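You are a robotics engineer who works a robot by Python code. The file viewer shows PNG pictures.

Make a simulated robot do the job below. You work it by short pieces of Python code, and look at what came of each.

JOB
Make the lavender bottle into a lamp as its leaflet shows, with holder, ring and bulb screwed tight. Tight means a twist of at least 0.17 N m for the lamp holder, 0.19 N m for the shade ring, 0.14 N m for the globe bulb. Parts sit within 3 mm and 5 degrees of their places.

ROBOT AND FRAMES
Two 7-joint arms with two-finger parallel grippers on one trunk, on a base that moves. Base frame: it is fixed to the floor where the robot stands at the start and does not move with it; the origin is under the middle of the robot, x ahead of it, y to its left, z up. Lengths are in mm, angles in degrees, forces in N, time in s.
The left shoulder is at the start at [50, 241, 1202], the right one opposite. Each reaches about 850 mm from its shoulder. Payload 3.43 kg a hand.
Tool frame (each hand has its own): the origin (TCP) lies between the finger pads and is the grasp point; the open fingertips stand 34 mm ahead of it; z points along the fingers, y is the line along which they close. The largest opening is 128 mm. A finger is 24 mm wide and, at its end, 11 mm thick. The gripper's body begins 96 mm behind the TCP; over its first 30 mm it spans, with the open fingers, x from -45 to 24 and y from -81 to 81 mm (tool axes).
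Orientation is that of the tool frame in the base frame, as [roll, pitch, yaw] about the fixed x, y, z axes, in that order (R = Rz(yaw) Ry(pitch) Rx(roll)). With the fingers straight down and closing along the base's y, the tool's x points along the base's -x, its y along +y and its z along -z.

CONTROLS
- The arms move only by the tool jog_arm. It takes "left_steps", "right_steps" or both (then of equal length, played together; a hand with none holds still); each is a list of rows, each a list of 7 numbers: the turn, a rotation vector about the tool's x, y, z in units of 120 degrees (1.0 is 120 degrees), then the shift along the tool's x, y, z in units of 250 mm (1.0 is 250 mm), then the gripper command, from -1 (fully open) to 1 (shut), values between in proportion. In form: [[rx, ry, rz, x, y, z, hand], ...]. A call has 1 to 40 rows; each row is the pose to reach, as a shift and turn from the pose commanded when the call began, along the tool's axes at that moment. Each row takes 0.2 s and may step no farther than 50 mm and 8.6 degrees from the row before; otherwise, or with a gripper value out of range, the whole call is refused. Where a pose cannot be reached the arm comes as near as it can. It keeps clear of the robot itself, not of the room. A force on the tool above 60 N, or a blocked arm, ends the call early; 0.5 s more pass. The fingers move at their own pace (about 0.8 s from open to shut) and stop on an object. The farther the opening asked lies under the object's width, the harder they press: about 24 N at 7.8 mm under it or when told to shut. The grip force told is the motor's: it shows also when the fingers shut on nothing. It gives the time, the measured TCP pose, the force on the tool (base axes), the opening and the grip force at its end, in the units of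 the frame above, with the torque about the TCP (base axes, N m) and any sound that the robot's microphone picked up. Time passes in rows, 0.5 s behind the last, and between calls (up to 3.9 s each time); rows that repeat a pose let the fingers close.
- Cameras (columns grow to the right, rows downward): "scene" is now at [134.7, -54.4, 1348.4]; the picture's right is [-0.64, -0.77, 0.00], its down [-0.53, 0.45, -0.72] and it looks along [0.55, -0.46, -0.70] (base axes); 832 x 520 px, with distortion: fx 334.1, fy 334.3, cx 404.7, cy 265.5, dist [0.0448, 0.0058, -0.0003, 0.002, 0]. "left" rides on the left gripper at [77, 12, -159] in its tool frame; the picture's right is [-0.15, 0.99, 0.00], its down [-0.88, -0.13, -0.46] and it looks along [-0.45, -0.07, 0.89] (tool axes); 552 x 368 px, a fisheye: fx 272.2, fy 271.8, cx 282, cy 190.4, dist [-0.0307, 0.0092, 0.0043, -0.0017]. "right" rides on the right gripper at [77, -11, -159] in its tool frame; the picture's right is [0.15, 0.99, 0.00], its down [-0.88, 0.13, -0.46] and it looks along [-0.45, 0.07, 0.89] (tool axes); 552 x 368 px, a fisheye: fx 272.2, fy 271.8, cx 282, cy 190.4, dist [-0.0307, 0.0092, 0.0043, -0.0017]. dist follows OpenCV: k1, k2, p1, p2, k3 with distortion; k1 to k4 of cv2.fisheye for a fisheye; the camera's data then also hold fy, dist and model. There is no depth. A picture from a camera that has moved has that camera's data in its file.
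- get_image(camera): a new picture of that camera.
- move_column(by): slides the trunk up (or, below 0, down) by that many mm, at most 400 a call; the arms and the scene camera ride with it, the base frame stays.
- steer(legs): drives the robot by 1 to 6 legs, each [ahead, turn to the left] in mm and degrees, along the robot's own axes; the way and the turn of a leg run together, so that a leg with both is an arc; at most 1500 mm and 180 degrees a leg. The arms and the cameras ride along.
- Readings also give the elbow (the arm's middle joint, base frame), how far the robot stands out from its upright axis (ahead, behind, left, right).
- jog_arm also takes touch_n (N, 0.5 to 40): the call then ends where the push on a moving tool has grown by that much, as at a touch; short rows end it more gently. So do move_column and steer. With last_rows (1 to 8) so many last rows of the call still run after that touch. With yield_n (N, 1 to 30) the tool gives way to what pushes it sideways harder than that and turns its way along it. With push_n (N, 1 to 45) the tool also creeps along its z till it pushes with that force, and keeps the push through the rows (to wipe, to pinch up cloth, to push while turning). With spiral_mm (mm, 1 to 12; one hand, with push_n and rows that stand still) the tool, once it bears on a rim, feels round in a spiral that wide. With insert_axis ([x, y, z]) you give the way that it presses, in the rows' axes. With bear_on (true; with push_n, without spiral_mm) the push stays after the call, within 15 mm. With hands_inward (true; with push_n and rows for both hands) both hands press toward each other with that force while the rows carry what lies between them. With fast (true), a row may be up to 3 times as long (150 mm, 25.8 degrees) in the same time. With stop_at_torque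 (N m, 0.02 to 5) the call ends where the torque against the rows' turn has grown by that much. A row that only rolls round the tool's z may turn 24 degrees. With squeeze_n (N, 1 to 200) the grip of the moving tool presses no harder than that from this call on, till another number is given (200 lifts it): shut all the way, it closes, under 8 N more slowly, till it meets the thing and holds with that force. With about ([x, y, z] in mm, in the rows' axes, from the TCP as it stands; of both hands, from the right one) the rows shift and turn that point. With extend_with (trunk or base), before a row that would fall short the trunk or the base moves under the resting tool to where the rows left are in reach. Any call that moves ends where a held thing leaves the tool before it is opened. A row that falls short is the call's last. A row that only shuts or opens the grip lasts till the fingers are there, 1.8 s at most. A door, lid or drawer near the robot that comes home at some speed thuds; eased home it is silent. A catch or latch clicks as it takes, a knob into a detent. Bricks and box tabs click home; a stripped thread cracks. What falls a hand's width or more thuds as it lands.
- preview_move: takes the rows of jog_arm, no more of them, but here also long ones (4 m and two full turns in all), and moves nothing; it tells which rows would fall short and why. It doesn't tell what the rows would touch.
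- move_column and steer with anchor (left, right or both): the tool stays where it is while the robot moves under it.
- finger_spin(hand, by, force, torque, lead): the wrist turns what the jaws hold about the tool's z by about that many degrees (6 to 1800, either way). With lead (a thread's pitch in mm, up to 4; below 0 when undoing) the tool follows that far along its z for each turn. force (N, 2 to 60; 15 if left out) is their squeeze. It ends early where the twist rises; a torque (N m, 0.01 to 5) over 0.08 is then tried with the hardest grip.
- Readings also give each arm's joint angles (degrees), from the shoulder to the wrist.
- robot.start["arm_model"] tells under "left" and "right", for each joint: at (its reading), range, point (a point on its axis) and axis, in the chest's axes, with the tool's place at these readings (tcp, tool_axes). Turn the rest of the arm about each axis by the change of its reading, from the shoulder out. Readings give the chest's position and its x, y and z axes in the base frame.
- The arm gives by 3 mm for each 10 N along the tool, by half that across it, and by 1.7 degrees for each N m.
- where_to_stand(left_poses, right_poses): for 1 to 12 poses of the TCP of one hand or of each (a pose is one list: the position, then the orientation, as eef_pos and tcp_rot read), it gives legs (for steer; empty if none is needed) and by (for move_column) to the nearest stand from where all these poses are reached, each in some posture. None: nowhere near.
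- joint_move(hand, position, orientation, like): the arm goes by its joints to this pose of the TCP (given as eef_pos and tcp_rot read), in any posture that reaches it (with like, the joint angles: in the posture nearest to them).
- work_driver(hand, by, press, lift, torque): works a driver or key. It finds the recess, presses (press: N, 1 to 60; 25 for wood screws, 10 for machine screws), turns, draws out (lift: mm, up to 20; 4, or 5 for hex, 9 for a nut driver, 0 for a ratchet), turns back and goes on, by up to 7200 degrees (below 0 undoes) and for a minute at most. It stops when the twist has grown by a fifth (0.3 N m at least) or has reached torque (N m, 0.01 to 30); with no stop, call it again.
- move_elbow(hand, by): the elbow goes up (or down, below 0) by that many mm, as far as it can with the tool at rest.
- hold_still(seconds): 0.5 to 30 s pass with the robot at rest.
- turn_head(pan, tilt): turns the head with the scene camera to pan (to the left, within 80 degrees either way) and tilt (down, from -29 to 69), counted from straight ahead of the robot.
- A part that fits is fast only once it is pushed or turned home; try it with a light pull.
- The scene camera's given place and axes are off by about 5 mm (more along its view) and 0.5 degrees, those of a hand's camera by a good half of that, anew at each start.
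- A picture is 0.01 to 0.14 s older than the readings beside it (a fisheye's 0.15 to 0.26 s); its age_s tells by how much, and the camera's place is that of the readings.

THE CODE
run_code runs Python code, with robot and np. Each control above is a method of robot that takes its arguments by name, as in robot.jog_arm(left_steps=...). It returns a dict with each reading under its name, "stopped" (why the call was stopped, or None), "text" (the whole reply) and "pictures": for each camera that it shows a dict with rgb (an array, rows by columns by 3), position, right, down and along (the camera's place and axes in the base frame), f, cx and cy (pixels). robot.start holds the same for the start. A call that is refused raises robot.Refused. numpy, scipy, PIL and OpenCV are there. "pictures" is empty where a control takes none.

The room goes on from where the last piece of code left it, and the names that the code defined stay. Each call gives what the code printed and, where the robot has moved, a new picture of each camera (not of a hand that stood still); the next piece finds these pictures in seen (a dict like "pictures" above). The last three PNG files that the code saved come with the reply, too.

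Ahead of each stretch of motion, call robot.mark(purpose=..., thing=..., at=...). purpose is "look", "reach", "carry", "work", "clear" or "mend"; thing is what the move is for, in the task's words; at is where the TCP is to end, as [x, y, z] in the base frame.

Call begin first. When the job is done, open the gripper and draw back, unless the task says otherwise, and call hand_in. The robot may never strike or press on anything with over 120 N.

Request:
begin()

```text
The code runs in /workdir/runs/start0.
clock: 0.0
left_eef_pos: [371.1, -21.0, 1110.5]
left_tcp_rot: [179.9, 0.0, -180.0]
left_wrist_force: [-0.9, 0.2, 0.5]
left_moment: [-0.02, -0.03, -0.01]
left_finger_gap: 128.0
left_gripper_force: 0.0
left_joint angles: [108.7, 9.9, -83.9, 95.5, -70.6, 97.1, -92.2]
left_elbow: [340.4, 272.4, 1302.5]
right_eef_pos: [143.4, -504.4, 1074.7]
right_tcp_rot: [-179.9, 0.1, 179.9]
right_wrist_force: [-0.3, -0.2, -0.2]
right_moment: [-0.01, 0.01, -0.02]
right_finger_gap: 128.1
right_gripper_force: 0.1
right_joint angles: [102.8, 4.9, 71.3, 128.8, 69.0, 95.2, 43.2]
right_elbow: [349.0, -288.6, 1275.6]
trunk travel left (down, up): [-373.0, 28.0]
robot x, y, heading: [0.5, -4.1, -0.1]
stands out: [419.0, 280.0, 327.0, 585.0]
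chest position: [0.6, 0.7, 1201.6]
chest axes: [[1.0, 0.0, 0.0], [0.0, 1.0, 0.0], [0.0, 0.0, 1.0]]
head pan, tilt: [-40.0, 44.1]
at 0 s; pictures: scene, right, left
```

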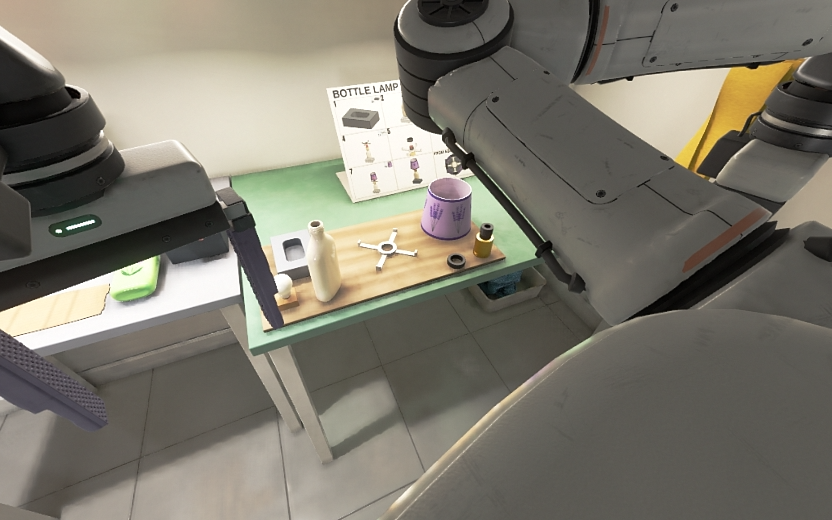

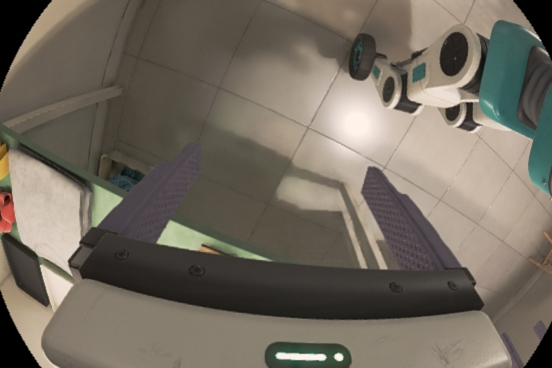

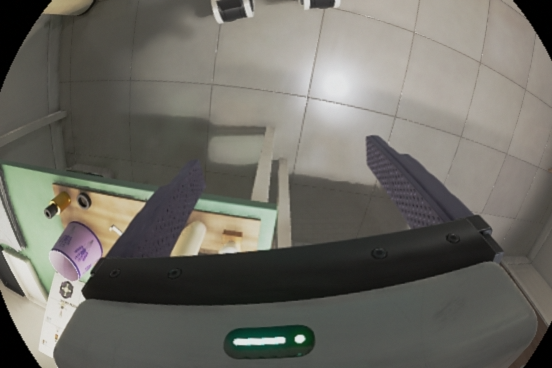

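```python
import cv2, json
from PIL import Image
s=robot.start
print(s.keys())
print(s['text'])
for k,v in s['pictures'].items():
    print(k,{a:(b if a!='rgb' else b.shape) for a,b in v.items()})
print(s['arm_model'])
def crop(p,x0,y0,x1,y1,z,name):
    im=p['rgb'] if isinstance(p,dict) else p
    c=cv2.resize(im[y0:y1,x0:x1],None,fx=z,fy=z,interpolation=cv2.INTER_CUBIC)
    Image.fromarray(c).save(name)
crop(s['pictures']['scene'],240,160,540,350,4,'a.png')
crop(s['pictures']['scene'],310,60,490,220,6,'b.png')
```

```text
dict_keys(['stopped', 'text', 'clock', 'left_eef_pos', 'left_tcp_rot', 'left_wrist_force', 'left_moment', 'left_finger_gap', 'left_gripper_force', 'left_joint angles', 'left_elbow', 'right_eef_pos', 'right_tcp_rot', 'right_wrist_force', 'right_moment', 'right_finger_gap', 'right_gripper_force', 'right_joint angles', 'right_elbow', 'trunk travel left (down, up)', 'robot x, y, heading', 'stands out', 'chest position', 'chest axes', 'head pan, tilt', 'pictures', 'arm_model'])
clock: 0.0
left_eef_pos: [371.1, -21.0, 1110.5]
left_tcp_rot: [179.9, 0.0, -180.0]
left_wrist_force: [-0.9, 0.2, 0.5]
left_moment: [-0.02, -0.03, -0.01]
left_finger_gap: 128.0
left_gripper_force: 0.0
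left_joint angles: [108.7, 9.9, -83.9, 95.5, -70.6, 97.1, -92.2]
left_elbow: [340.4, 272.4, 1302.5]
right_eef_pos: [143.4, -504.4, 1074.7]
right_tcp_rot: [-179.9, 0.1, 179.9]
right_wrist_force: [-0.3, -0.2, -0.2]
right_moment: [-0.01, 0.01, -0.02]
right_finger_gap: 128.1
right_gripper_force: 0.1
right_joint angles: [102.8, 4.9, 71.3, 128.8, 69.0, 95.2, 43.2]
right_elbow: [349.0, -288.6, 1275.6]
trunk travel left (down, up): [-373.0, 28.0]
robot x, y, heading: [0.5, -4.1, -0.1]
stands out: [419.0, 280.0, 327.0, 585.0]
chest position: [0.6, 0.7, 1201.6]
chest axes: [[1.0, 0.0, 0.0], [0.0, 1.0, 0.0], [0.0, 0.0, 1.0]]
head pan, tilt: [-40.0, 44.1]
scene {'position': array([ 134.7,  -54.4, 1348.4]), 'right': array([-0.6429, -0.766 ,  0.    ]), 'down': array([-0.5331,  0.4474, -0.7181]), 'along': array([ 0.55  , -0.4616, -0.696 ]), 'f': 334.1, 'cx': 404.7, 'cy': 265.5, 'fy': 334.3, 'dist': array([ 0.0448,  0.0058, -0.0003,  0.002 ,  0.    ]), 'model': 'radial', 'age_s': 0.024, 'rgb': (520, 832, 3)}
right {'position': array([  67. , -513.3, 1232.9]), 'right': array([-1.458e-01,  9.893e-01, -4.000e-04]), 'down': array([0.8811, 0.13  , 0.4547]), 'along': array([ 0.4499,  0.066 , -0.8907]), 'f': 272.2, 'cx': 282.0, 'cy': 190.4, 'fy': 271.8, 'dist': array([-0.0307,  0.0092,  0.0043, -0.0017]), 'model': 'fisheye', 'age_s': 0.17, 'rgb': (368, 552, 3)}
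left {'position': array([ 293.4,  -11.1, 1270.2]), 'right': array([ 0.1462,  0.9892, -0.0018]), 'down': array([ 0.8806, -0.1293,  0.4557]), 'along': array([ 0.4506, -0.0682, -0.8901]), 'f': 272.2, 'cx': 282.0, 'cy': 190.4, 'fy': 271.8, 'dist': array([-0.0307,  0.0092,  0.0043, -0.0017]), 'model': 'fisheye', 'age_s': 0.225, 'rgb': (368, 552, 3)}
{'left': {'at': [108.73, 9.94, -83.92, 95.51, -70.59, 97.13, -92.21], 'range': [[-66.0, 170.0], [-23.0, 147.0], [-147.0, 147.0], [2.0, 144.0], [-164.0, 164.0], [-115.0, 115.0], [-172.0, 172.0]], 'point': [[50.0, 176.7, 0.0], [50.0, 241.1, 0.0], [136.8, 257.2, 29.4], [341.8, 275.1, 101.1], [364.2, 181.4, 119.7], [372.1, -20.8, 145.0], [372.1, -20.8, 90.0]], 'axis': [[0.0, -1.0, 0.0], [-0.3211, 0.0, 0.9471], [-0.9328, -0.1726, -0.3162], [0.3366, -0.1043, -0.9359], [-0.0383, 0.9915, -0.1243], [0.9993, 0.0386, 0.0], [0.0, 0.0001, 1.0]], 'slides': [False, False, False, False, False, False, False], 'tcp': [372.1, -20.9, -91.0], 'tool_axes': [[-1.0, -0.0001, 0.0], [-0.0001, 1.0, -0.0001], [0.0, -0.0001, -1.0]]}, 'right': {'at': [102.79, 4.93, 71.34, 128.8, 69.04, 95.2, 43.24], 'range': [[-66.0, 170.0], [-23.0, 147.0], [-147.0, 147.0], [2.0, 144.0], [-164.0, 164.0], [-115.0, 115.0], [-172.0, 172.0]], 'point': [[50.0, -176.8, 0.0], [50.0, -241.2, 0.0], [140.4, -249.2, 20.5], [348.2, -286.7, 74.2], [291.8, -365.3, 90.1], [143.7, -504.4, 108.6], [143.7, -504.4, 53.6]], 'axis': [[0.0, -1.0, 0.0], [0.2213, 0.0, -0.9752], [0.9716, -0.086, 0.2205], [0.1829, -0.3187, -0.9301], [-0.7259, -0.6818, 0.0909], [0.6846, -0.7289, -0.0002], [-0.0003, -0.0001, -1.0]], 'slides': [False, False, False, False, False, False, False], 'tcp': [143.6, -504.4, -127.4], 'tool_axes': [[-1.0, 0.0006, 0.0003], [0.0006, 1.0, -0.0001], [-0.0003, -0.0001, -1.0]]}}
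at 0 s; pictures: a.png, b.png
```

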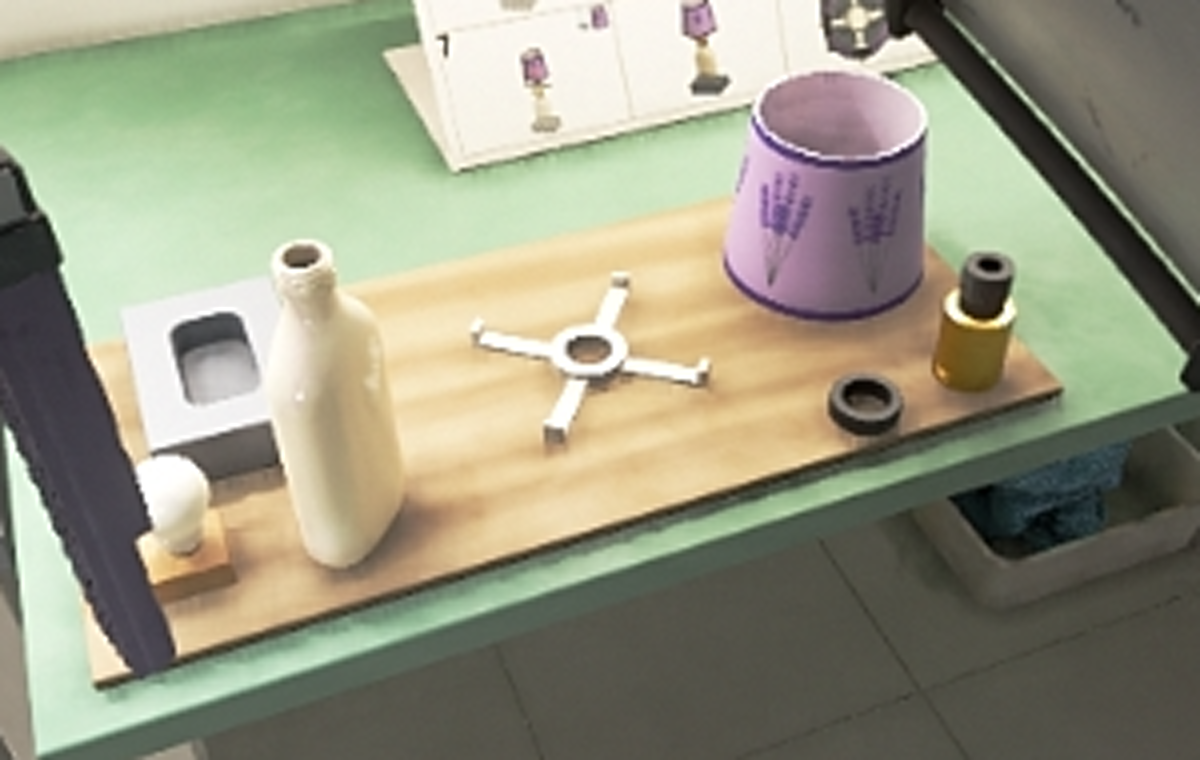

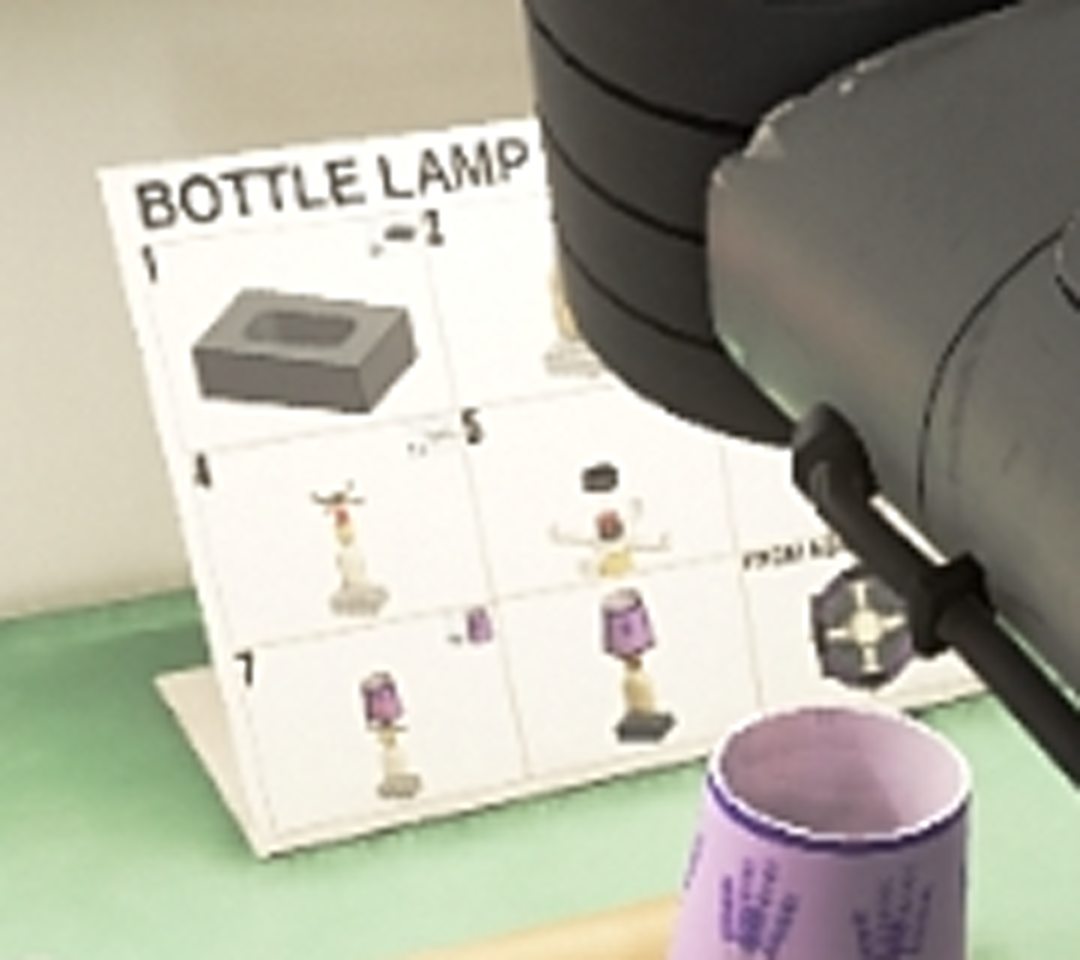

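```python
from scipy.spatial.transform import Rotation as Rot
from scipy.optimize import least_squares
np.set_printoptions(precision=2,suppress=True,linewidth=160)
def K(p): return np.array([[p['f'],0,p['cx']],[0,p['fy'],p['cy']],[0,0,1.]])
def RC(p):
    M=np.array([p['right'],p['down'],p['along']],float).T
    u,_,vt=np.linalg.svd(M); return u@vt
def ray(p,uv):
    uv=np.array(uv,float).reshape(-1,1,2)
    if p['model']=='fisheye': n=cv2.fisheye.undistortPoints(uv,K(p),np.array(p['dist'],float))
    else: n=cv2.undistortPoints(uv,K(p),np.array(p['dist'],float))
    n=n.reshape(-1,2); d=np.c_[n,np.ones(len(n))]@RC(p).T
    d/=np.linalg.norm(d,axis=1)[:,None]
    return d if len(d)>1 else d[0]
def proj(p,X):
    X=np.array(X,float).reshape(-1,3); c=(X-p['position'])@RC(p)
    if p['model']=='fisheye':
        r=np.hypot(c[:,0],c[:,1]); th=np.arctan2(r,c[:,2]); k=p['dist']
        td=th*(1+k[0]*th**2+k[1]*th**4+k[2]*th**6+k[3]*th**8); s=td/np.maximum(r,1e-9)
        uv=np.c_[p['f']*c[:,0]*s+p['cx'],p['fy']*c[:,1]*s+p['cy']]
    else:
        uv=cv2.projectPoints(c.reshape(-1,1,3),np.zeros(3),np.zeros(3),K(p),np.array(p['dist'],float))[0].reshape(-1,2)
    return uv if len(uv)>1 else uv[0]
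def onz(p,uv,z):
    d=ray(p,uv); o=np.array(p['position'])
    if d.ndim==1: return o+d*(z-o[2])/d[2]
    return o+d*((z-o[2])/d[:,2])[:,None]
def tri(obs):
    A=np.zeros((3,3));b=np.zeros(3)
    for p,uv in obs:
        d=ray(p,uv);M=np.eye(3)-np.outer(d,d);A+=M;b+=M@p['position']
    X=np.linalg.solve(A,b)
    return X,[np.round(proj(p,X)-uv,1) for p,uv in obs]
def cropg(p,x0,y0,x1,y1,z,name,step=10,pts=None,lines=None,gamma=1.0):
    im=p['rgb'] if isinstance(p,dict) else p
    c=cv2.resize(im[y0:y1,x0:x1],None,fx=z,fy=z,interpolation=cv2.INTER_CUBIC)
    if gamma!=1: c=(255*(c/255.)**gamma).astype(np.uint8)
    c=np.ascontiguousarray(c)
    T=lambda u,v:(int(round((u-x0+.5)*z-.5)),int(round((v-y0+.5)*z-.5)))
    for u in range((x0//step+1)*step,x1,step):
        a=T(u,y0)[0];cv2.line(c,(a,0),(a,8),(255,0,0),1);cv2.putText(c,str(u),(a-12,20),0,0.38,(255,0,0),1)
    for v in range((y0//step+1)*step,y1,step):
        a=T(x0,v)[1];cv2.line(c,(0,a),(8,a),(255,0,0),1);cv2.putText(c,str(v),(10,a+4),0,0.38,(255,0,0),1)
    if pts is not None:
        for u,v in np.array(pts).reshape(-1,2): cv2.circle(c,T(u,v),1,(255,0,0),-1)
    if lines is not None:
        for L in lines:
            cv2.polylines(c,[np.array([T(*q) for q in L],np.int32)],False,(255,0,0),1,cv2.LINE_AA)
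    Image.fromarray(c).save(name)
    return lambda a,b:np.array([(a+.5)/z-.5+x0,(b+.5)/z-.5+y0])
P0=s['pictures']
cropg(P0['left'],0,140,300,368,4,'a.png',20)
cropg(P0['right'],0,100,280,330,4,'b.png',20)
cropg(P0['scene'],0,0,832,520,1.8,'c.png',50)
```

```text
at 0 s; pictures: a.png, b.png, c.png
```

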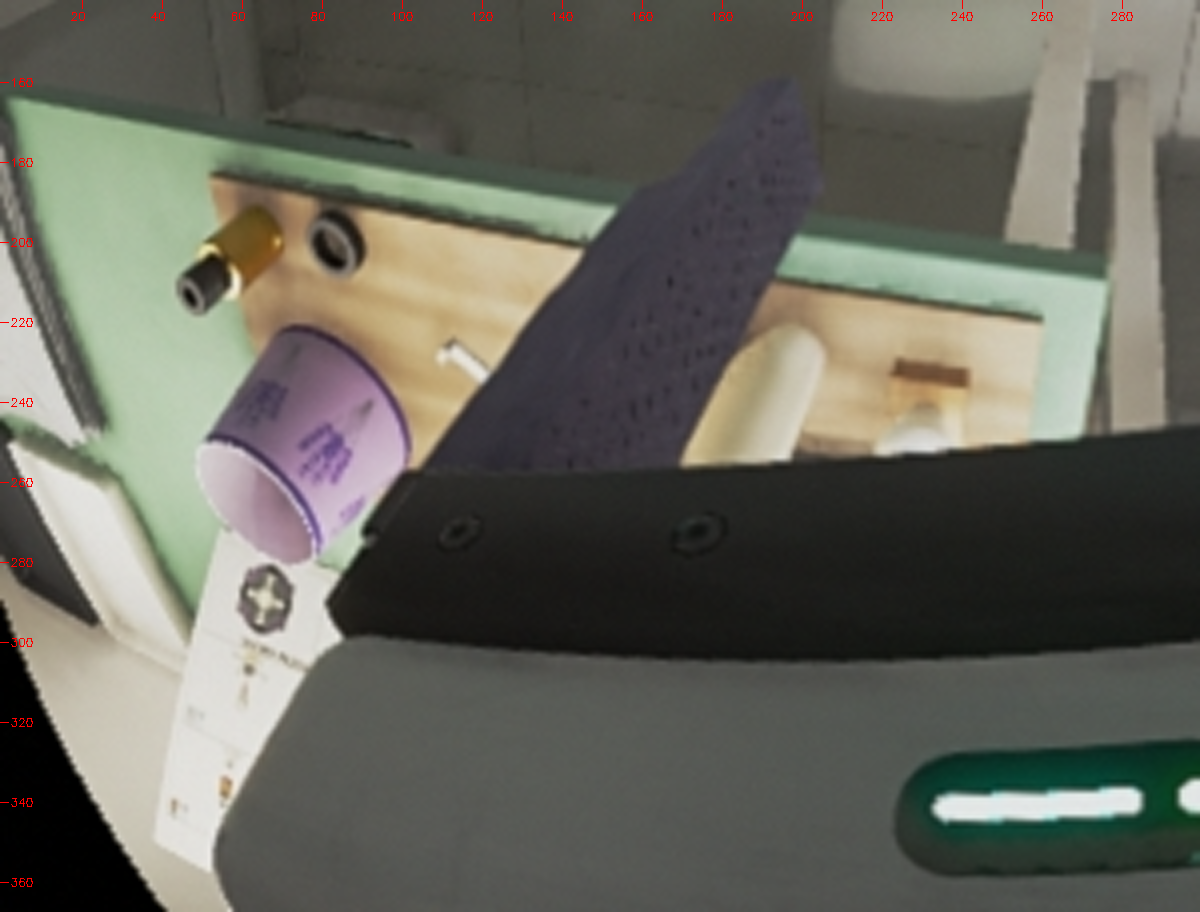

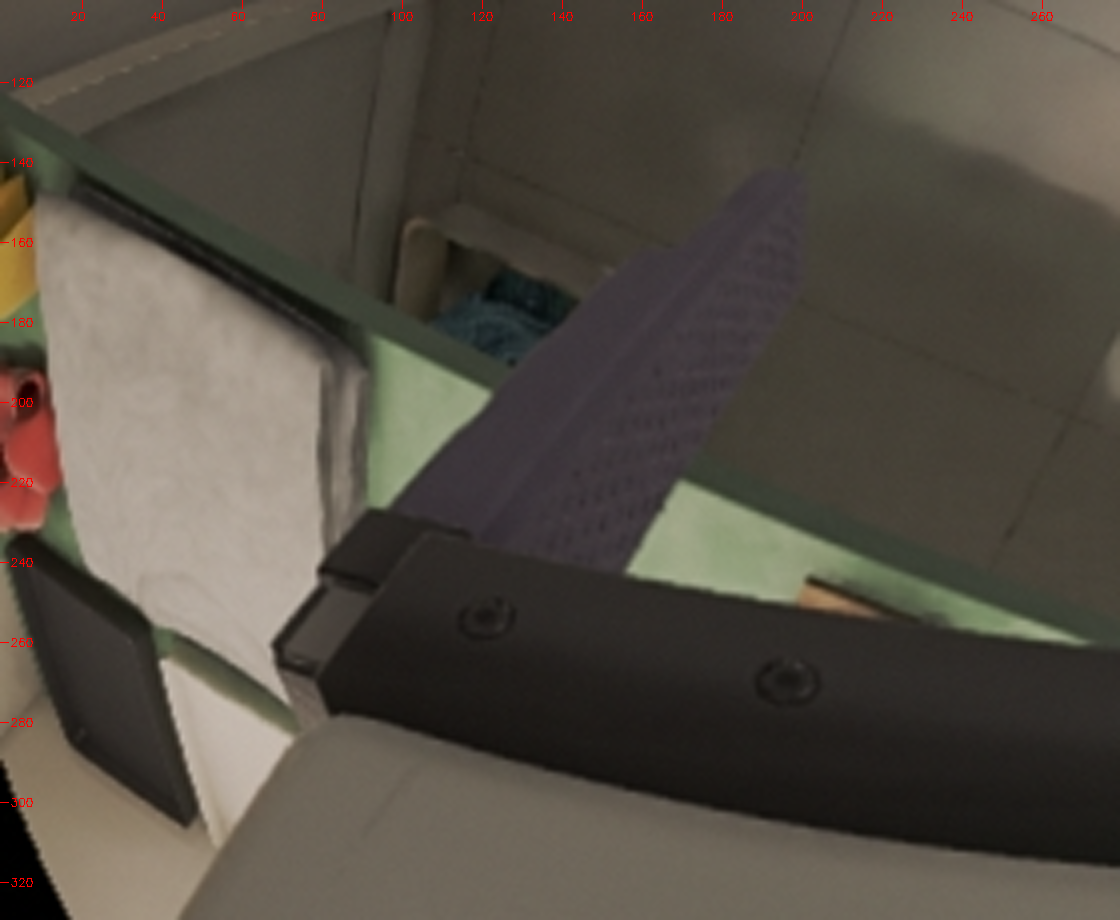

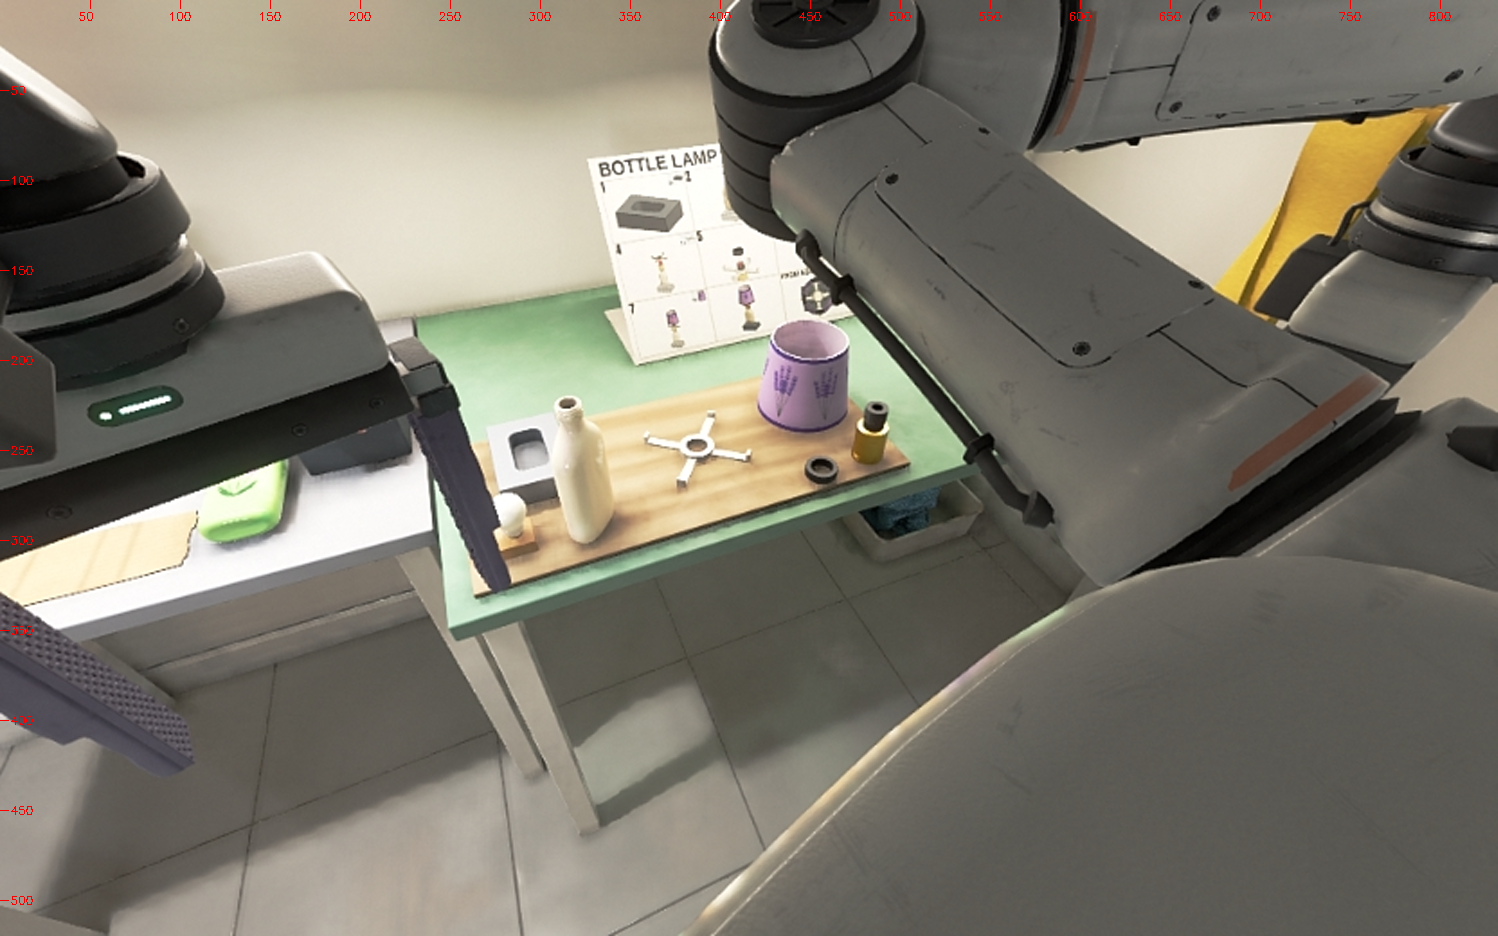

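```python
S,L,R_=P0['scene'],P0['left'],P0['right']
fs=lambda a,b:np.array([(a+.5)/4-.5+240,(b+.5)/4-.5+160])
fl=lambda a,b:np.array([(a+.5)/4-.5+0,(b+.5)/4-.5+140])
fr=lambda a,b:np.array([(a+.5)/4-.5+0,(b+.5)/4-.5+100])
print('board FR',tri([(S,fs(1062,388)),(L,fl(210,178)),(R_,fr(806,582))]))
print('board FL',tri([(S,fs(94,682)),(L,fl(1042,320))]))
print('table FL',tri([(S,fs(38,755)),(L,fl(1108,280))]))
print('holder top',tri([(S,fs(988,265)),(L,fl(191,294))]))
print('ring top',tri([(S,fs(866,397)),(L,fl(334,244))]))
print('shade top',tri([(S,fs(840,115)),(L,fl(257,502))]))
print('leaflet from above',tri([(S,fs(857,15)),(L,fl(266,598))]))
for n,uv in dict(base_c=(215,360),bottle=(345,530),bulb=(182,550),spider=(588,350),shade=(822,270),ring=(866,408),holder=(968,370),leafL=(455,172),leafL2=(383,48),tabback=(0,60),tabback2=(380,0)).items():
    print(n,onz(S,fs(*uv),760))
```

```text
board FR (array([ 428.15, -624.04,  809.08]), [array([ 3.7, -1.2]), array([1.9, 1.5]), array([ 1.8, -0.6])])
board FL (array([542.62, -85.86, 876.29]), [array([ 0.4, -0.8]), array([ 0.6, -0.6])])
table FL (array([533.8 , -55.26, 863.83]), [array([ 0.7, -1.2]), array([ 0.9, -0.7])])
holder top (array([ 449.52, -538.7 ,  925.75]), [array([-0. ,  0.2]), array([-0.1,  0.2])])
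ring top (array([ 462.17, -471.57,  863.62]), [array([-0. ,  0.4]), array([-0.2,  0.4])])
shade top (array([ 573.76, -554.  ,  949.4 ]), [array([0. , 0.5]), array([-0.2,  0.5])])
leaflet from above (array([ 720.75, -727.73,  893.  ]), [array([0.1, 0.7]), array([-0.2,  0.5])])
base_c [ 835.73 -257.34  760.  ]
bottle [ 649.68 -246.26  760.  ]
bulb [ 696.41 -167.22  760.  ]
spider [ 685.09 -453.02  760.  ]
shade [ 646.2 -634.8  760. ]
ring [ 526.1  -554.49  760.  ]
holder [ 508.38 -632.03  760.  ]
leafL [ 919.63 -503.2   760.  ]
leafL2 [1122.88 -563.15  760.  ]
tabback [1312.12 -296.98  760.  ]
tabback2 [1201.62 -608.52  760.  ]
at 0 s; pictures: none, as the robot has not moved
```

```python
print(tri([(S,fs(1062,388)),(L,fl(210,178))]))
print(tri([(S,fs(1062,388)),(R_,fr(806,582))]))
print(tri([(L,fl(210,178)),(R_,fr(806,582))]))
z=855
for n,uv in dict(FR=(1062,388),FL=(94,682),BL=(85,345),base_c=(215,410),bottle=(345,530),bulb=(182,550),spider=(588,350),shade=(822,270),ring=(866,408),holder=(968,370),leafL=(455,172),leafL2=(383,48),tabback=(0,60),tabback2=(380,0),tabFL=(38,755),tabF=(1190,392)).items():
    print(n,onz(S,fs(*uv),z))
print(onz(R_,fr(806,582),z),onz(R_,fr(680,478),z),onz(R_,fr(1090,642),z),onz(R_,fr(370,333),z))
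print(onz(S,(327,462),0),onz(S,(296,430),0))
```

```text
(array([ 410.87, -575.11,  848.11]), [array([ 0. , -0.6]), array([ 0.3, -0.5])])
(array([ 441.24, -631.29,  793.99]), [array([-0.2, -0.7]), array([ 0.3, -0.8])])
(array([ 423.33, -625.41,  814.26]), [array([-0.3,  0.8]), array([ 0.5, -1. ])])
FR [ 405.79 -566.23  855.  ]
FL [559.77 -86.05 855.  ]
BL [ 780.47 -175.01  855.  ]
base_c [ 685.51 -206.01  855.  ]
bottle [ 566.53 -215.28  855.  ]
bulb [ 605.72 -149.    855.  ]
spider [ 596.23 -388.66  855.  ]
shade [ 563.61 -541.09  855.  ]
ring [ 462.9  -473.75  855.  ]
holder [ 448.04 -538.77  855.  ]
leafL [ 792.9  -430.74  855.  ]
leafL2 [ 963.34 -481.01  855.  ]
tabback [1122.02 -257.81  855.  ]
tabback2 [1029.36 -519.05  855.  ]
tabFL [539.61 -53.56 855.  ]
tabF [ 359.9  -615.78  855.  ]
[ 391.21 -615.61  855.  ] [ 343.65 -674.11  855.  ] [ 403.72 -482.24  855.  ] [ 294.18 -839.99  855.  ]
[607.17 -87.41   0.  ] [777.61 -52.2    0.  ]
at 0 s; pictures: none, as the robot has not moved
```

```python
AM=s['arm_model']
def fk(hand,q,pts=False):
    m=AM[hand];Rm=np.eye(3);t=np.zeros(3);PP=[]
    for i in range(7):
        a=np.array(m['axis'][i],float);a/=np.linalg.norm(a);p=np.array(m['point'][i],float)
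        PP.append(Rm@p+t)
        Ri=Rot.from_rotvec(a*np.radians(q[i]-m['at'][i])).as_matrix()
        t=Rm@(p-Ri@p)+t;Rm=Rm@Ri
    X=Rm@np.array(m['tcp'])+t;A=Rm@np.array(m['tool_axes']).T
    return (X,A,np.array(PP)) if pts else (X,A)
def rpy(r): return Rot.from_euler('xyz',r,degrees=True).as_matrix()
def torpy(M): return Rot.from_matrix(M).as_euler('xyz',degrees=True)
def Rz(a): return Rot.from_euler('z',a,degrees=True).as_matrix()
def down(yaw): return Rz(yaw)@np.diag([-1.,1,-1])
def ik(hand,X,A,q0,chest,head,w=0.02):
    C=Rz(head);Xc=C.T@(np.array(X)-chest);Ac=C.T@A
    rg=np.array(AM[hand]['range'])
    def f(q):
        x,a=fk(hand,q);return np.r_[x-Xc,300*Rot.from_matrix(a@Ac.T).as_rotvec(),w*(q-q0)]
    r=least_squares(f,np.clip(q0,rg[:,0]+3,rg[:,1]-3),bounds=(rg[:,0]+2,rg[:,1]-2))
    x,a,PP=fk(hand,r.x,True)
    return r.x,np.linalg.norm(r.fun[:6]),(C@PP.T).T+chest
print(onz(R_,(352,62),60),onz(R_,(375,45),60),onz(L,(232,15),60),onz(L,(320,5),60),onz(L,(270,128),0),onz(L,(283,158),0))
cropg(R_,300,0,552,200,4,'a.png',20)
print(onz(S,(195,262),810),onz(S,(228,252),810),onz(S,(135,300),810),onz(S,(238,295),810),onz(S,(30,352),810))
z=810
for n,uv in dict(FR=(1062,388),FL=(94,682),BL=(85,345),base_c=(215,410),bottle=(345,530),bulb=(182,550),spider=(588,350),shade=(822,270),ring=(866,408),holder=(968,370),leafL=(455,172),leafL2=(383,48),tabback=(0,60),tabback2=(380,0),tabFL=(38,755),tabF=(1190,392)).items():
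    print(n,onz(S,fs(*uv),z))
print([onz(S,fs(*uv),850) for uv in [(122,310),(150,452),(272,422),(272,280)]])
cropg(S,255,205,355,320,10,'b.png',10)
```

```text
[   6.46 -220.78   60.  ] [ -96.01 -132.69   60.  ] [  35.23 -192.51   60.  ] [ 46.92 187.45  60.  ] [ 596.33 -116.12    0.  ] [758.09 -77.06   0.  ]
[879.97 -48.3  810.  ] [ 867.27 -117.52  810.  ] [837.14  76.13 810.  ] [717.52 -85.31 810.  ] [815.63 231.1  810.  ]
FR [ 430.51 -612.91  810.  ]
FL [598.54 -88.93 810.  ]
BL [ 839.36 -186.01  810.  ]
base_c [ 735.75 -219.84  810.  ]
bottle [ 605.92 -229.96  810.  ]
bulb [ 648.68 -157.63  810.  ]
spider [ 638.32 -419.15  810.  ]
shade [ 602.73 -585.48  810.  ]
ring [ 492.84 -511.99  810.  ]
holder [ 476.62 -582.94  810.  ]
leafL [ 852.93 -465.06  810.  ]
leafL2 [1038.91 -519.92  810.  ]
tabback [1212.07 -276.36  810.  ]
tabback2 [1110.96 -561.43  810.  ]
tabFL [576.54 -53.48 810.  ]
tabF [ 380.44 -666.97  810.  ]
[array([ 803.39, -205.33,  850.  ]), array([ 683.47, -167.14,  850.  ]), array([ 663.08, -226.47,  850.  ]), array([ 773.28, -285.8 ,  850.  ])]
at 0 s; pictures: a.png, b.png
```

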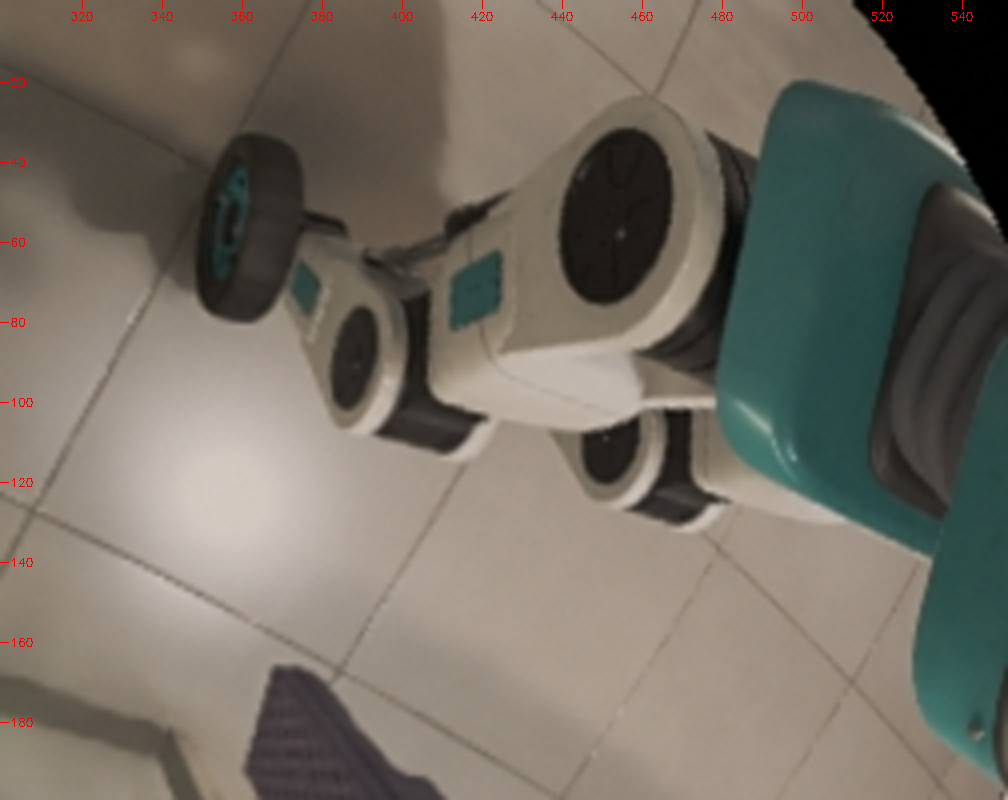

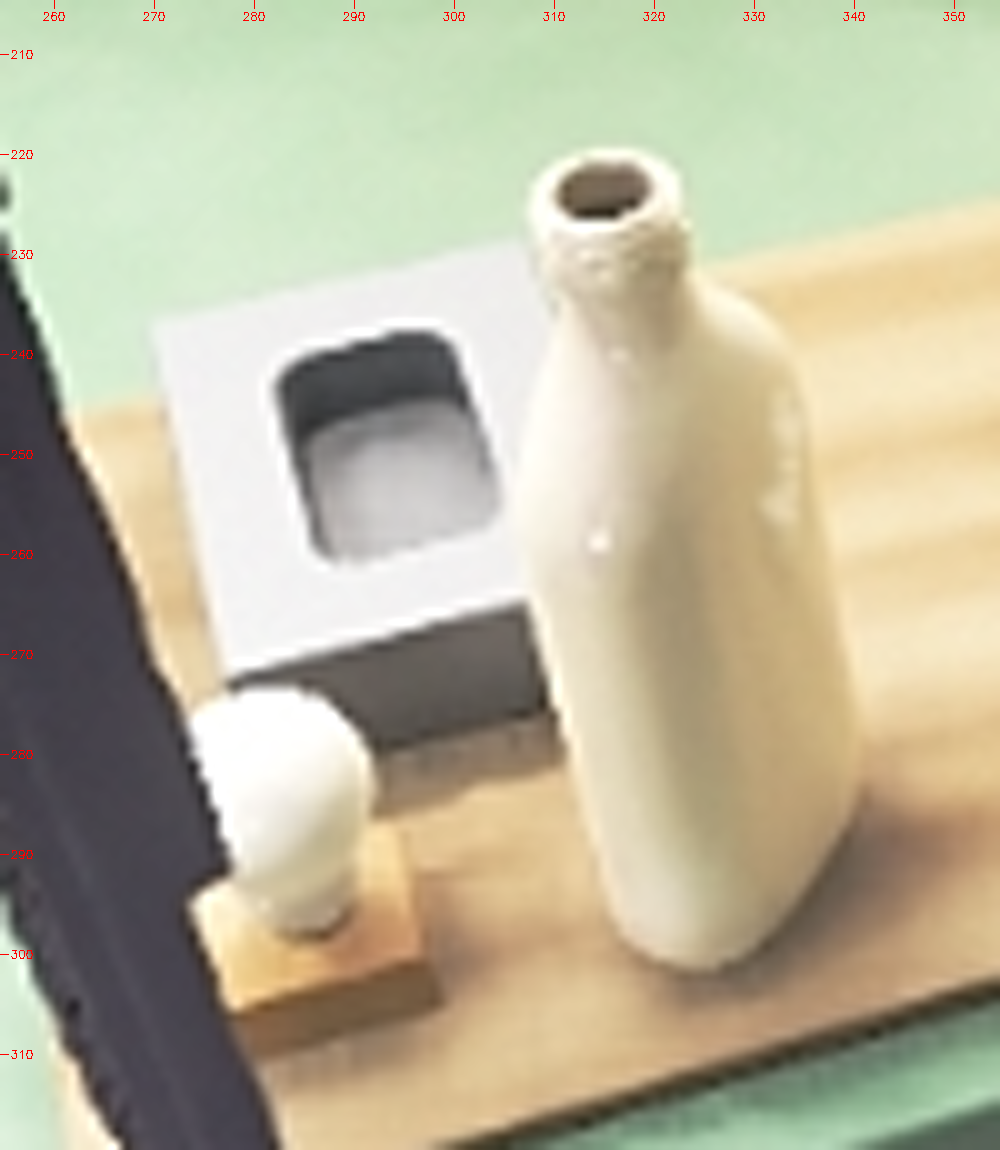

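```python
ch=np.array([0,0,1201.6])
qr=np.array(s['right_joint angles']);ql=np.array(s['left_joint angles'])
for q0 in ([70,50,-80,90,-70,90,-20],):
  for tz in (1060,1100):
    q,e,PP=ik('right',[346,-454,tz],down(0),np.array(q0,float),ch,0)
    print(q,e,PP[3])
    for t in np.linspace(0,1,7):
        x,a,PP=fk('right',qr+(q-qr)*t,True);print('   ',x+ch,a[:,2],PP[3]+ch)
o=np.array([286,45,0])
for n,X in dict(lamp=(767,15,1050),lamptop=(767,15,1240),bulb=(666,48,875),spider=(736,-204,846),shade=(753,-373,900),ring=(626,-337,846),holder=(632,-409,860)).items():
    q,e,PP=ik('right',np.array(X)-o,down(0),np.array([80,30,-80,80,-70,90,-50.]),ch,0);print(n,q,round(e,1),PP[3])
def side(head,tilt):
    h=np.radians(head);t=np.radians(tilt)
    z=np.array([np.cos(h)*np.cos(t),np.sin(h)*np.cos(t),-np.sin(t)]);x=np.array([np.cos(h)*np.sin(t),np.sin(h)*np.sin(t),np.cos(t)])
    return np.c_[x,np.cross(z,x),z]
for X,h in (((647,-34,920),-122),((767,15,935),-90),((700,50,980),-122)):
    q,e,PP=ik('left',np.array(X)-o,side(h,20),np.array([60,30,-60,60,0,60,-90.]),ch,0);print(X,q,round(e,1),PP[3],PP[5])
a=onz(S,(331.5,297),812);b=onz(S,(339.5,284),812);print(a,b,np.degrees(np.arctan2(*(b-a)[1::-1])))
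print([ (z,onz(S,(315,223.3),z)) for z in (970,990,1010)])
```

```text
[  84.06   88.76  -66.    111.46  -83.33  106.82 -156.35] 0.01654683025842719 [  75.63 -550.74 1207.09]
    [ 143.6  -504.35 1074.42] [-0. -0. -1.] [ 348.21 -286.53 1275.87]
    [  11.14 -459.6  1174.4 ] [-0.35  0.1  -0.93] [ 332.17 -355.64 1263.11]
    [ -27.37 -342.62 1279.7 ] [-0.5   0.38 -0.78] [ 302.02 -416.62 1248.64]
    [  58.66 -226.1  1338.67] [-0.36  0.65 -0.67] [ 259.84 -467.94 1234.12]
    [ 219.76 -194.44 1309.9 ] [-0.05  0.69 -0.72] [ 207.12 -508.47 1221.14]
    [ 347.16 -283.95 1198.14] [ 0.14  0.43 -0.89] [ 145.12 -536.76 1211.49]
    [ 346.   -453.99 1060.  ] [-0. -0. -1.] [  75.63 -550.74 1207.09]
[ 106.77   86.26  -81.99  108.59  -80.55  113.   -155.67] 0.05452877899025628 [  87.44 -549.25 1215.78]
    [ 143.6  -504.35 1074.42] [-0. -0. -1.] [ 348.21 -286.53 1275.87]
    [  16.51 -462.72 1182.5 ] [-0.29  0.06 -0.96] [ 328.33 -352.94 1282.51]
    [ -27.82 -343.18 1280.85] [-0.42  0.3  -0.86] [ 296.78 -411.43 1282.98]
    [  48.8  -224.57 1335.97] [-0.3   0.54 -0.78] [ 256.   -461.32 1276.5 ]
    [ 204.47 -196.27 1320.11] [-0.01  0.58 -0.81] [ 207.18 -502.07 1262.79]
    [ 334.73 -290.12 1230.87] [ 0.15  0.35 -0.93] [ 150.75 -532.24 1242.17]
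    [ 346.01 -453.98 1099.96] [ 0.  0. -1.] [  87.44 -549.25 1215.78]
lamp [  96.51   14.18  -83.58   81.78  -84.85   98.81 -111.66] 0.0 [ 353.19 -297.93 1238.39]
lamptop [ 118.61    5.79  -82.45   58.01  -69.83  113.   -121.71] 0.0 [ 321.28 -252.78 1352.5 ]
bulb [ 81.73  13.28 -97.59 100.61 -99.75  82.25 -91.47] 0.0 [ 352.69 -293.18 1154.93]
spider [  77.55   50.54  -95.5   101.34 -100.97   76.87 -127.55] 0.0 [ 256.94 -467.92 1153.95]
shade [  79.13   67.08  -87.43   90.55  -94.33   82.6  -156.35] 0.0 [ 186.74 -518.98 1176.24]
ring [  69.88   82.24  -92.44  119.06 -103.72   71.94 -140.94] 0.0 [ 107.52 -545.68 1179.62]
holder [  70.31   88.22  -89.92  110.75  -97.78   71.94 -156.23] 0.0 [  77.84 -550.43 1191.66]
(647, -34, 920) [ 65.19  23.93 -90.45  80.54 -36.45  60.01 -94.73] 0.0 [ 314.48  348.63 1079.08] [ 478.46  109.11 1000.71]
(767, 15, 935) [ 66.64  36.38 -89.95  86.44 -32.22  36.17 -87.7 ] 0.0 [ 289.98  408.98 1097.91] [ 480.93  191.77 1015.71]
(700, 50, 980) [ 69.82  31.87 -83.65  76.45 -34.24  75.24 -93.58] 0.0 [ 307.69  388.   1109.18] [ 531.46  193.11 1060.71]
[ 584.7  -231.36  812.  ] [ 605.65 -264.02  812.  ] -57.31756296097693
[(970, array([ 627.86, -249.81,  970.  ])), (990, array([ 601.8 , -239.48,  990.  ])), (1010, array([ 575.73, -229.15, 1010.  ]))]
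at 0 s; pictures: none, as the robot has not moved
```

```python
robot.mark(purpose="reach",thing="lamp holder",at=[330,-420,1080])
try:
    r=robot.joint_move(hand='right',position=[330,-420,1080],orientation=list(torpy(down(0))),like=[80,75,-85,113,-92,85,-145])
    print(r['text'])
except robot.Refused as e: print('refused',e)
```

```text
refused it found no way there; nothing moved
at 0 s; pictures: scene
```

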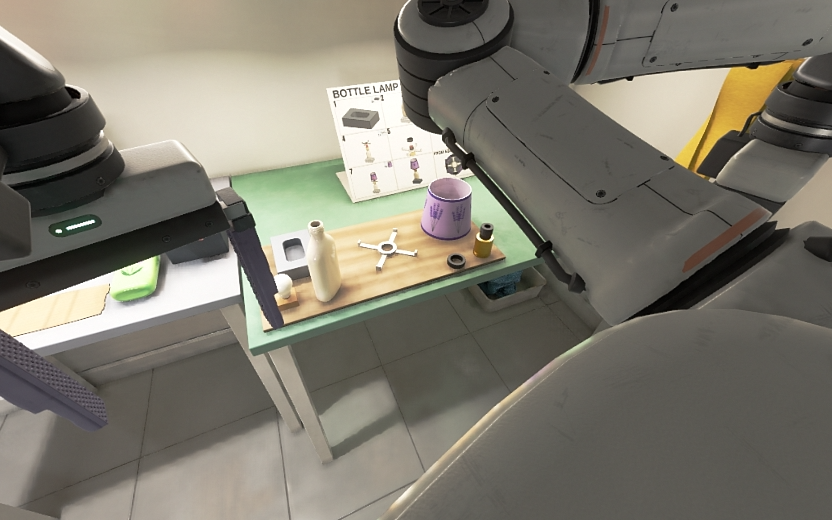

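```python
def avg(cam,n=6):
    ps=[robot.get_image(camera=cam) for _ in range(n)]
    p=dict(ps[-1]['pictures'][cam]);p['rgb']=np.mean([x['pictures'][cam]['rgb'].astype(float) for x in ps],0).round().astype(np.uint8)
    return p
V={}
for c in ('scene','left','right'): V[c[0]+'0']=avg(c,3)
print(robot.get_image(camera='scene')['text'])
robot.mark(purpose="reach",thing="lavender bottle",at=[632,-180,1110])
r=robot.steer(legs=[[290,-17.8]]);print(r['text'])
r=robot.turn_head(pan=-18,tilt=44);print(r['text'])
```

```text
taken
clock: 2.3
left_eef_pos: [634.7, -178.7, 1111.1]
left_tcp_rot: [180.0, 0.1, 162.1]
left_wrist_force: [-0.3, 0.3, 0.4]
left_moment: [0.01, -0.02, 0.0]
left_finger_gap: 128.0
left_gripper_force: 0.1
left_joint angles: [108.7, 10.0, -83.9, 95.6, -70.6, 97.1, -92.2]
left_elbow: [695.0, 111.3, 1302.3]
right_eef_pos: [267.0, -570.4, 1075.0]
right_tcp_rot: [-179.9, 0.0, 162.0]
right_wrist_force: [0.3, 0.4, 0.2]
right_moment: [0.0, 0.0, -0.03]
right_finger_gap: 128.1
right_gripper_force: 0.1
right_joint angles: [102.7, 4.9, 71.4, 128.8, 69.1, 95.2, 43.3]
right_elbow: [530.3, -424.9, 1276.9]
trunk travel left (down, up): [-373.0, 28.0]
robot x, y, heading: [283.8, -46.5, -18.0]
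stands out: [419.0, 280.0, 327.0, 586.0]
chest position: [286.6, -45.3, 1201.9]
chest axes: [[0.9515, -0.3077, -0.0004], [0.3077, 0.9515, 0.0001], [0.0003, -0.0002, 1.0]]
head pan, tilt: [-40.0, 44.1]
clock: 3.6
left_eef_pos: [634.9, -178.7, 1111.3]
left_tcp_rot: [180.0, 0.1, 162.1]
left_wrist_force: [0.1, 0.4, 0.3]
left_moment: [0.0, 0.01, -0.02]
left_finger_gap: 128.0
left_gripper_force: 0.1
left_joint angles: [108.7, 10.0, -83.9, 95.6, -70.6, 97.1, -92.2]
left_elbow: [696.2, 111.7, 1305.7]
right_eef_pos: [267.1, -570.3, 1075.1]
right_tcp_rot: [-179.9, 0.0, 162.0]
right_wrist_force: [0.0, 0.2, -0.1]
right_moment: [0.01, 0.02, 0.02]
right_finger_gap: 128.1
right_gripper_force: 0.0
right_joint angles: [102.7, 4.9, 71.4, 128.8, 69.1, 95.2, 43.3]
right_elbow: [530.3, -424.9, 1276.9]
trunk travel left (down, up): [-373.0, 28.0]
robot x, y, heading: [284.3, -46.6, -18.0]
stands out: [419.0, 280.0, 327.0, 586.0]
chest position: [286.8, -45.3, 1201.9]
chest axes: [[0.9514, -0.3079, 0.0], [0.3079, 0.9514, 0.0], [0.0, 0.0, 1.0]]
head pan, tilt: [-18.0, 43.9]
at 4 s; pictures: scene, right, left
```

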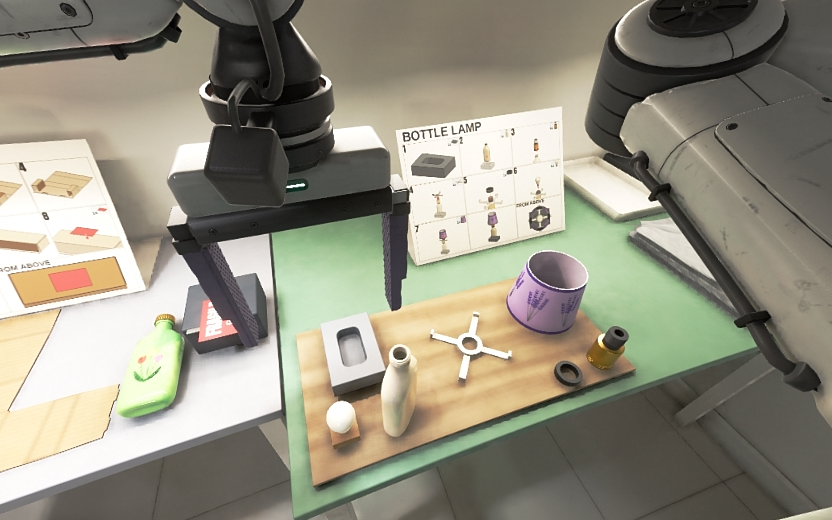

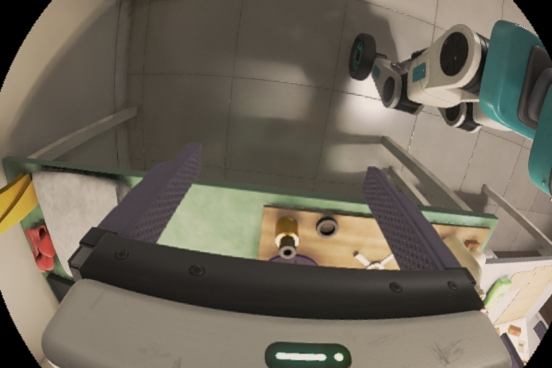

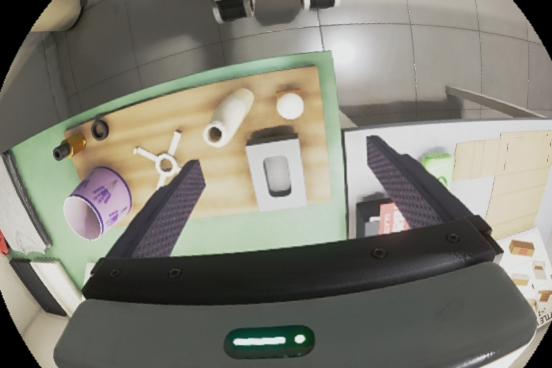

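```python
last=r
for c in ('scene','left','right'): V[c[0]+'1']=avg(c,8)
crop(V['s1'],390,100,575,270,7,'a.png')
f1=cropg(V['s1'],290,290,470,495,6,'b.png',10)
f2=cropg(V['s1'],420,240,650,400,6,'c.png',10)
for k in V: print(k,V[k]['position'],V[k]['along'])
```

```text
s0 [ 134.7  -54.4 1348.4] [ 0.55 -0.46 -0.7 ]
l0 [ 293.4  -11.1 1270.2] [ 0.45 -0.07 -0.89]
r0 [  67.  -513.3 1232.9] [ 0.45  0.07 -0.89]
s1 [ 421.5 -116.6 1348.7] [ 0.58 -0.42 -0.69]
l1 [ 563.3 -145.9 1270. ] [ 0.41 -0.2  -0.89]
r1 [ 191.6 -556.2 1232.8] [ 0.45 -0.08 -0.89]
at 4 s; pictures: a.png, b.png, c.png
```

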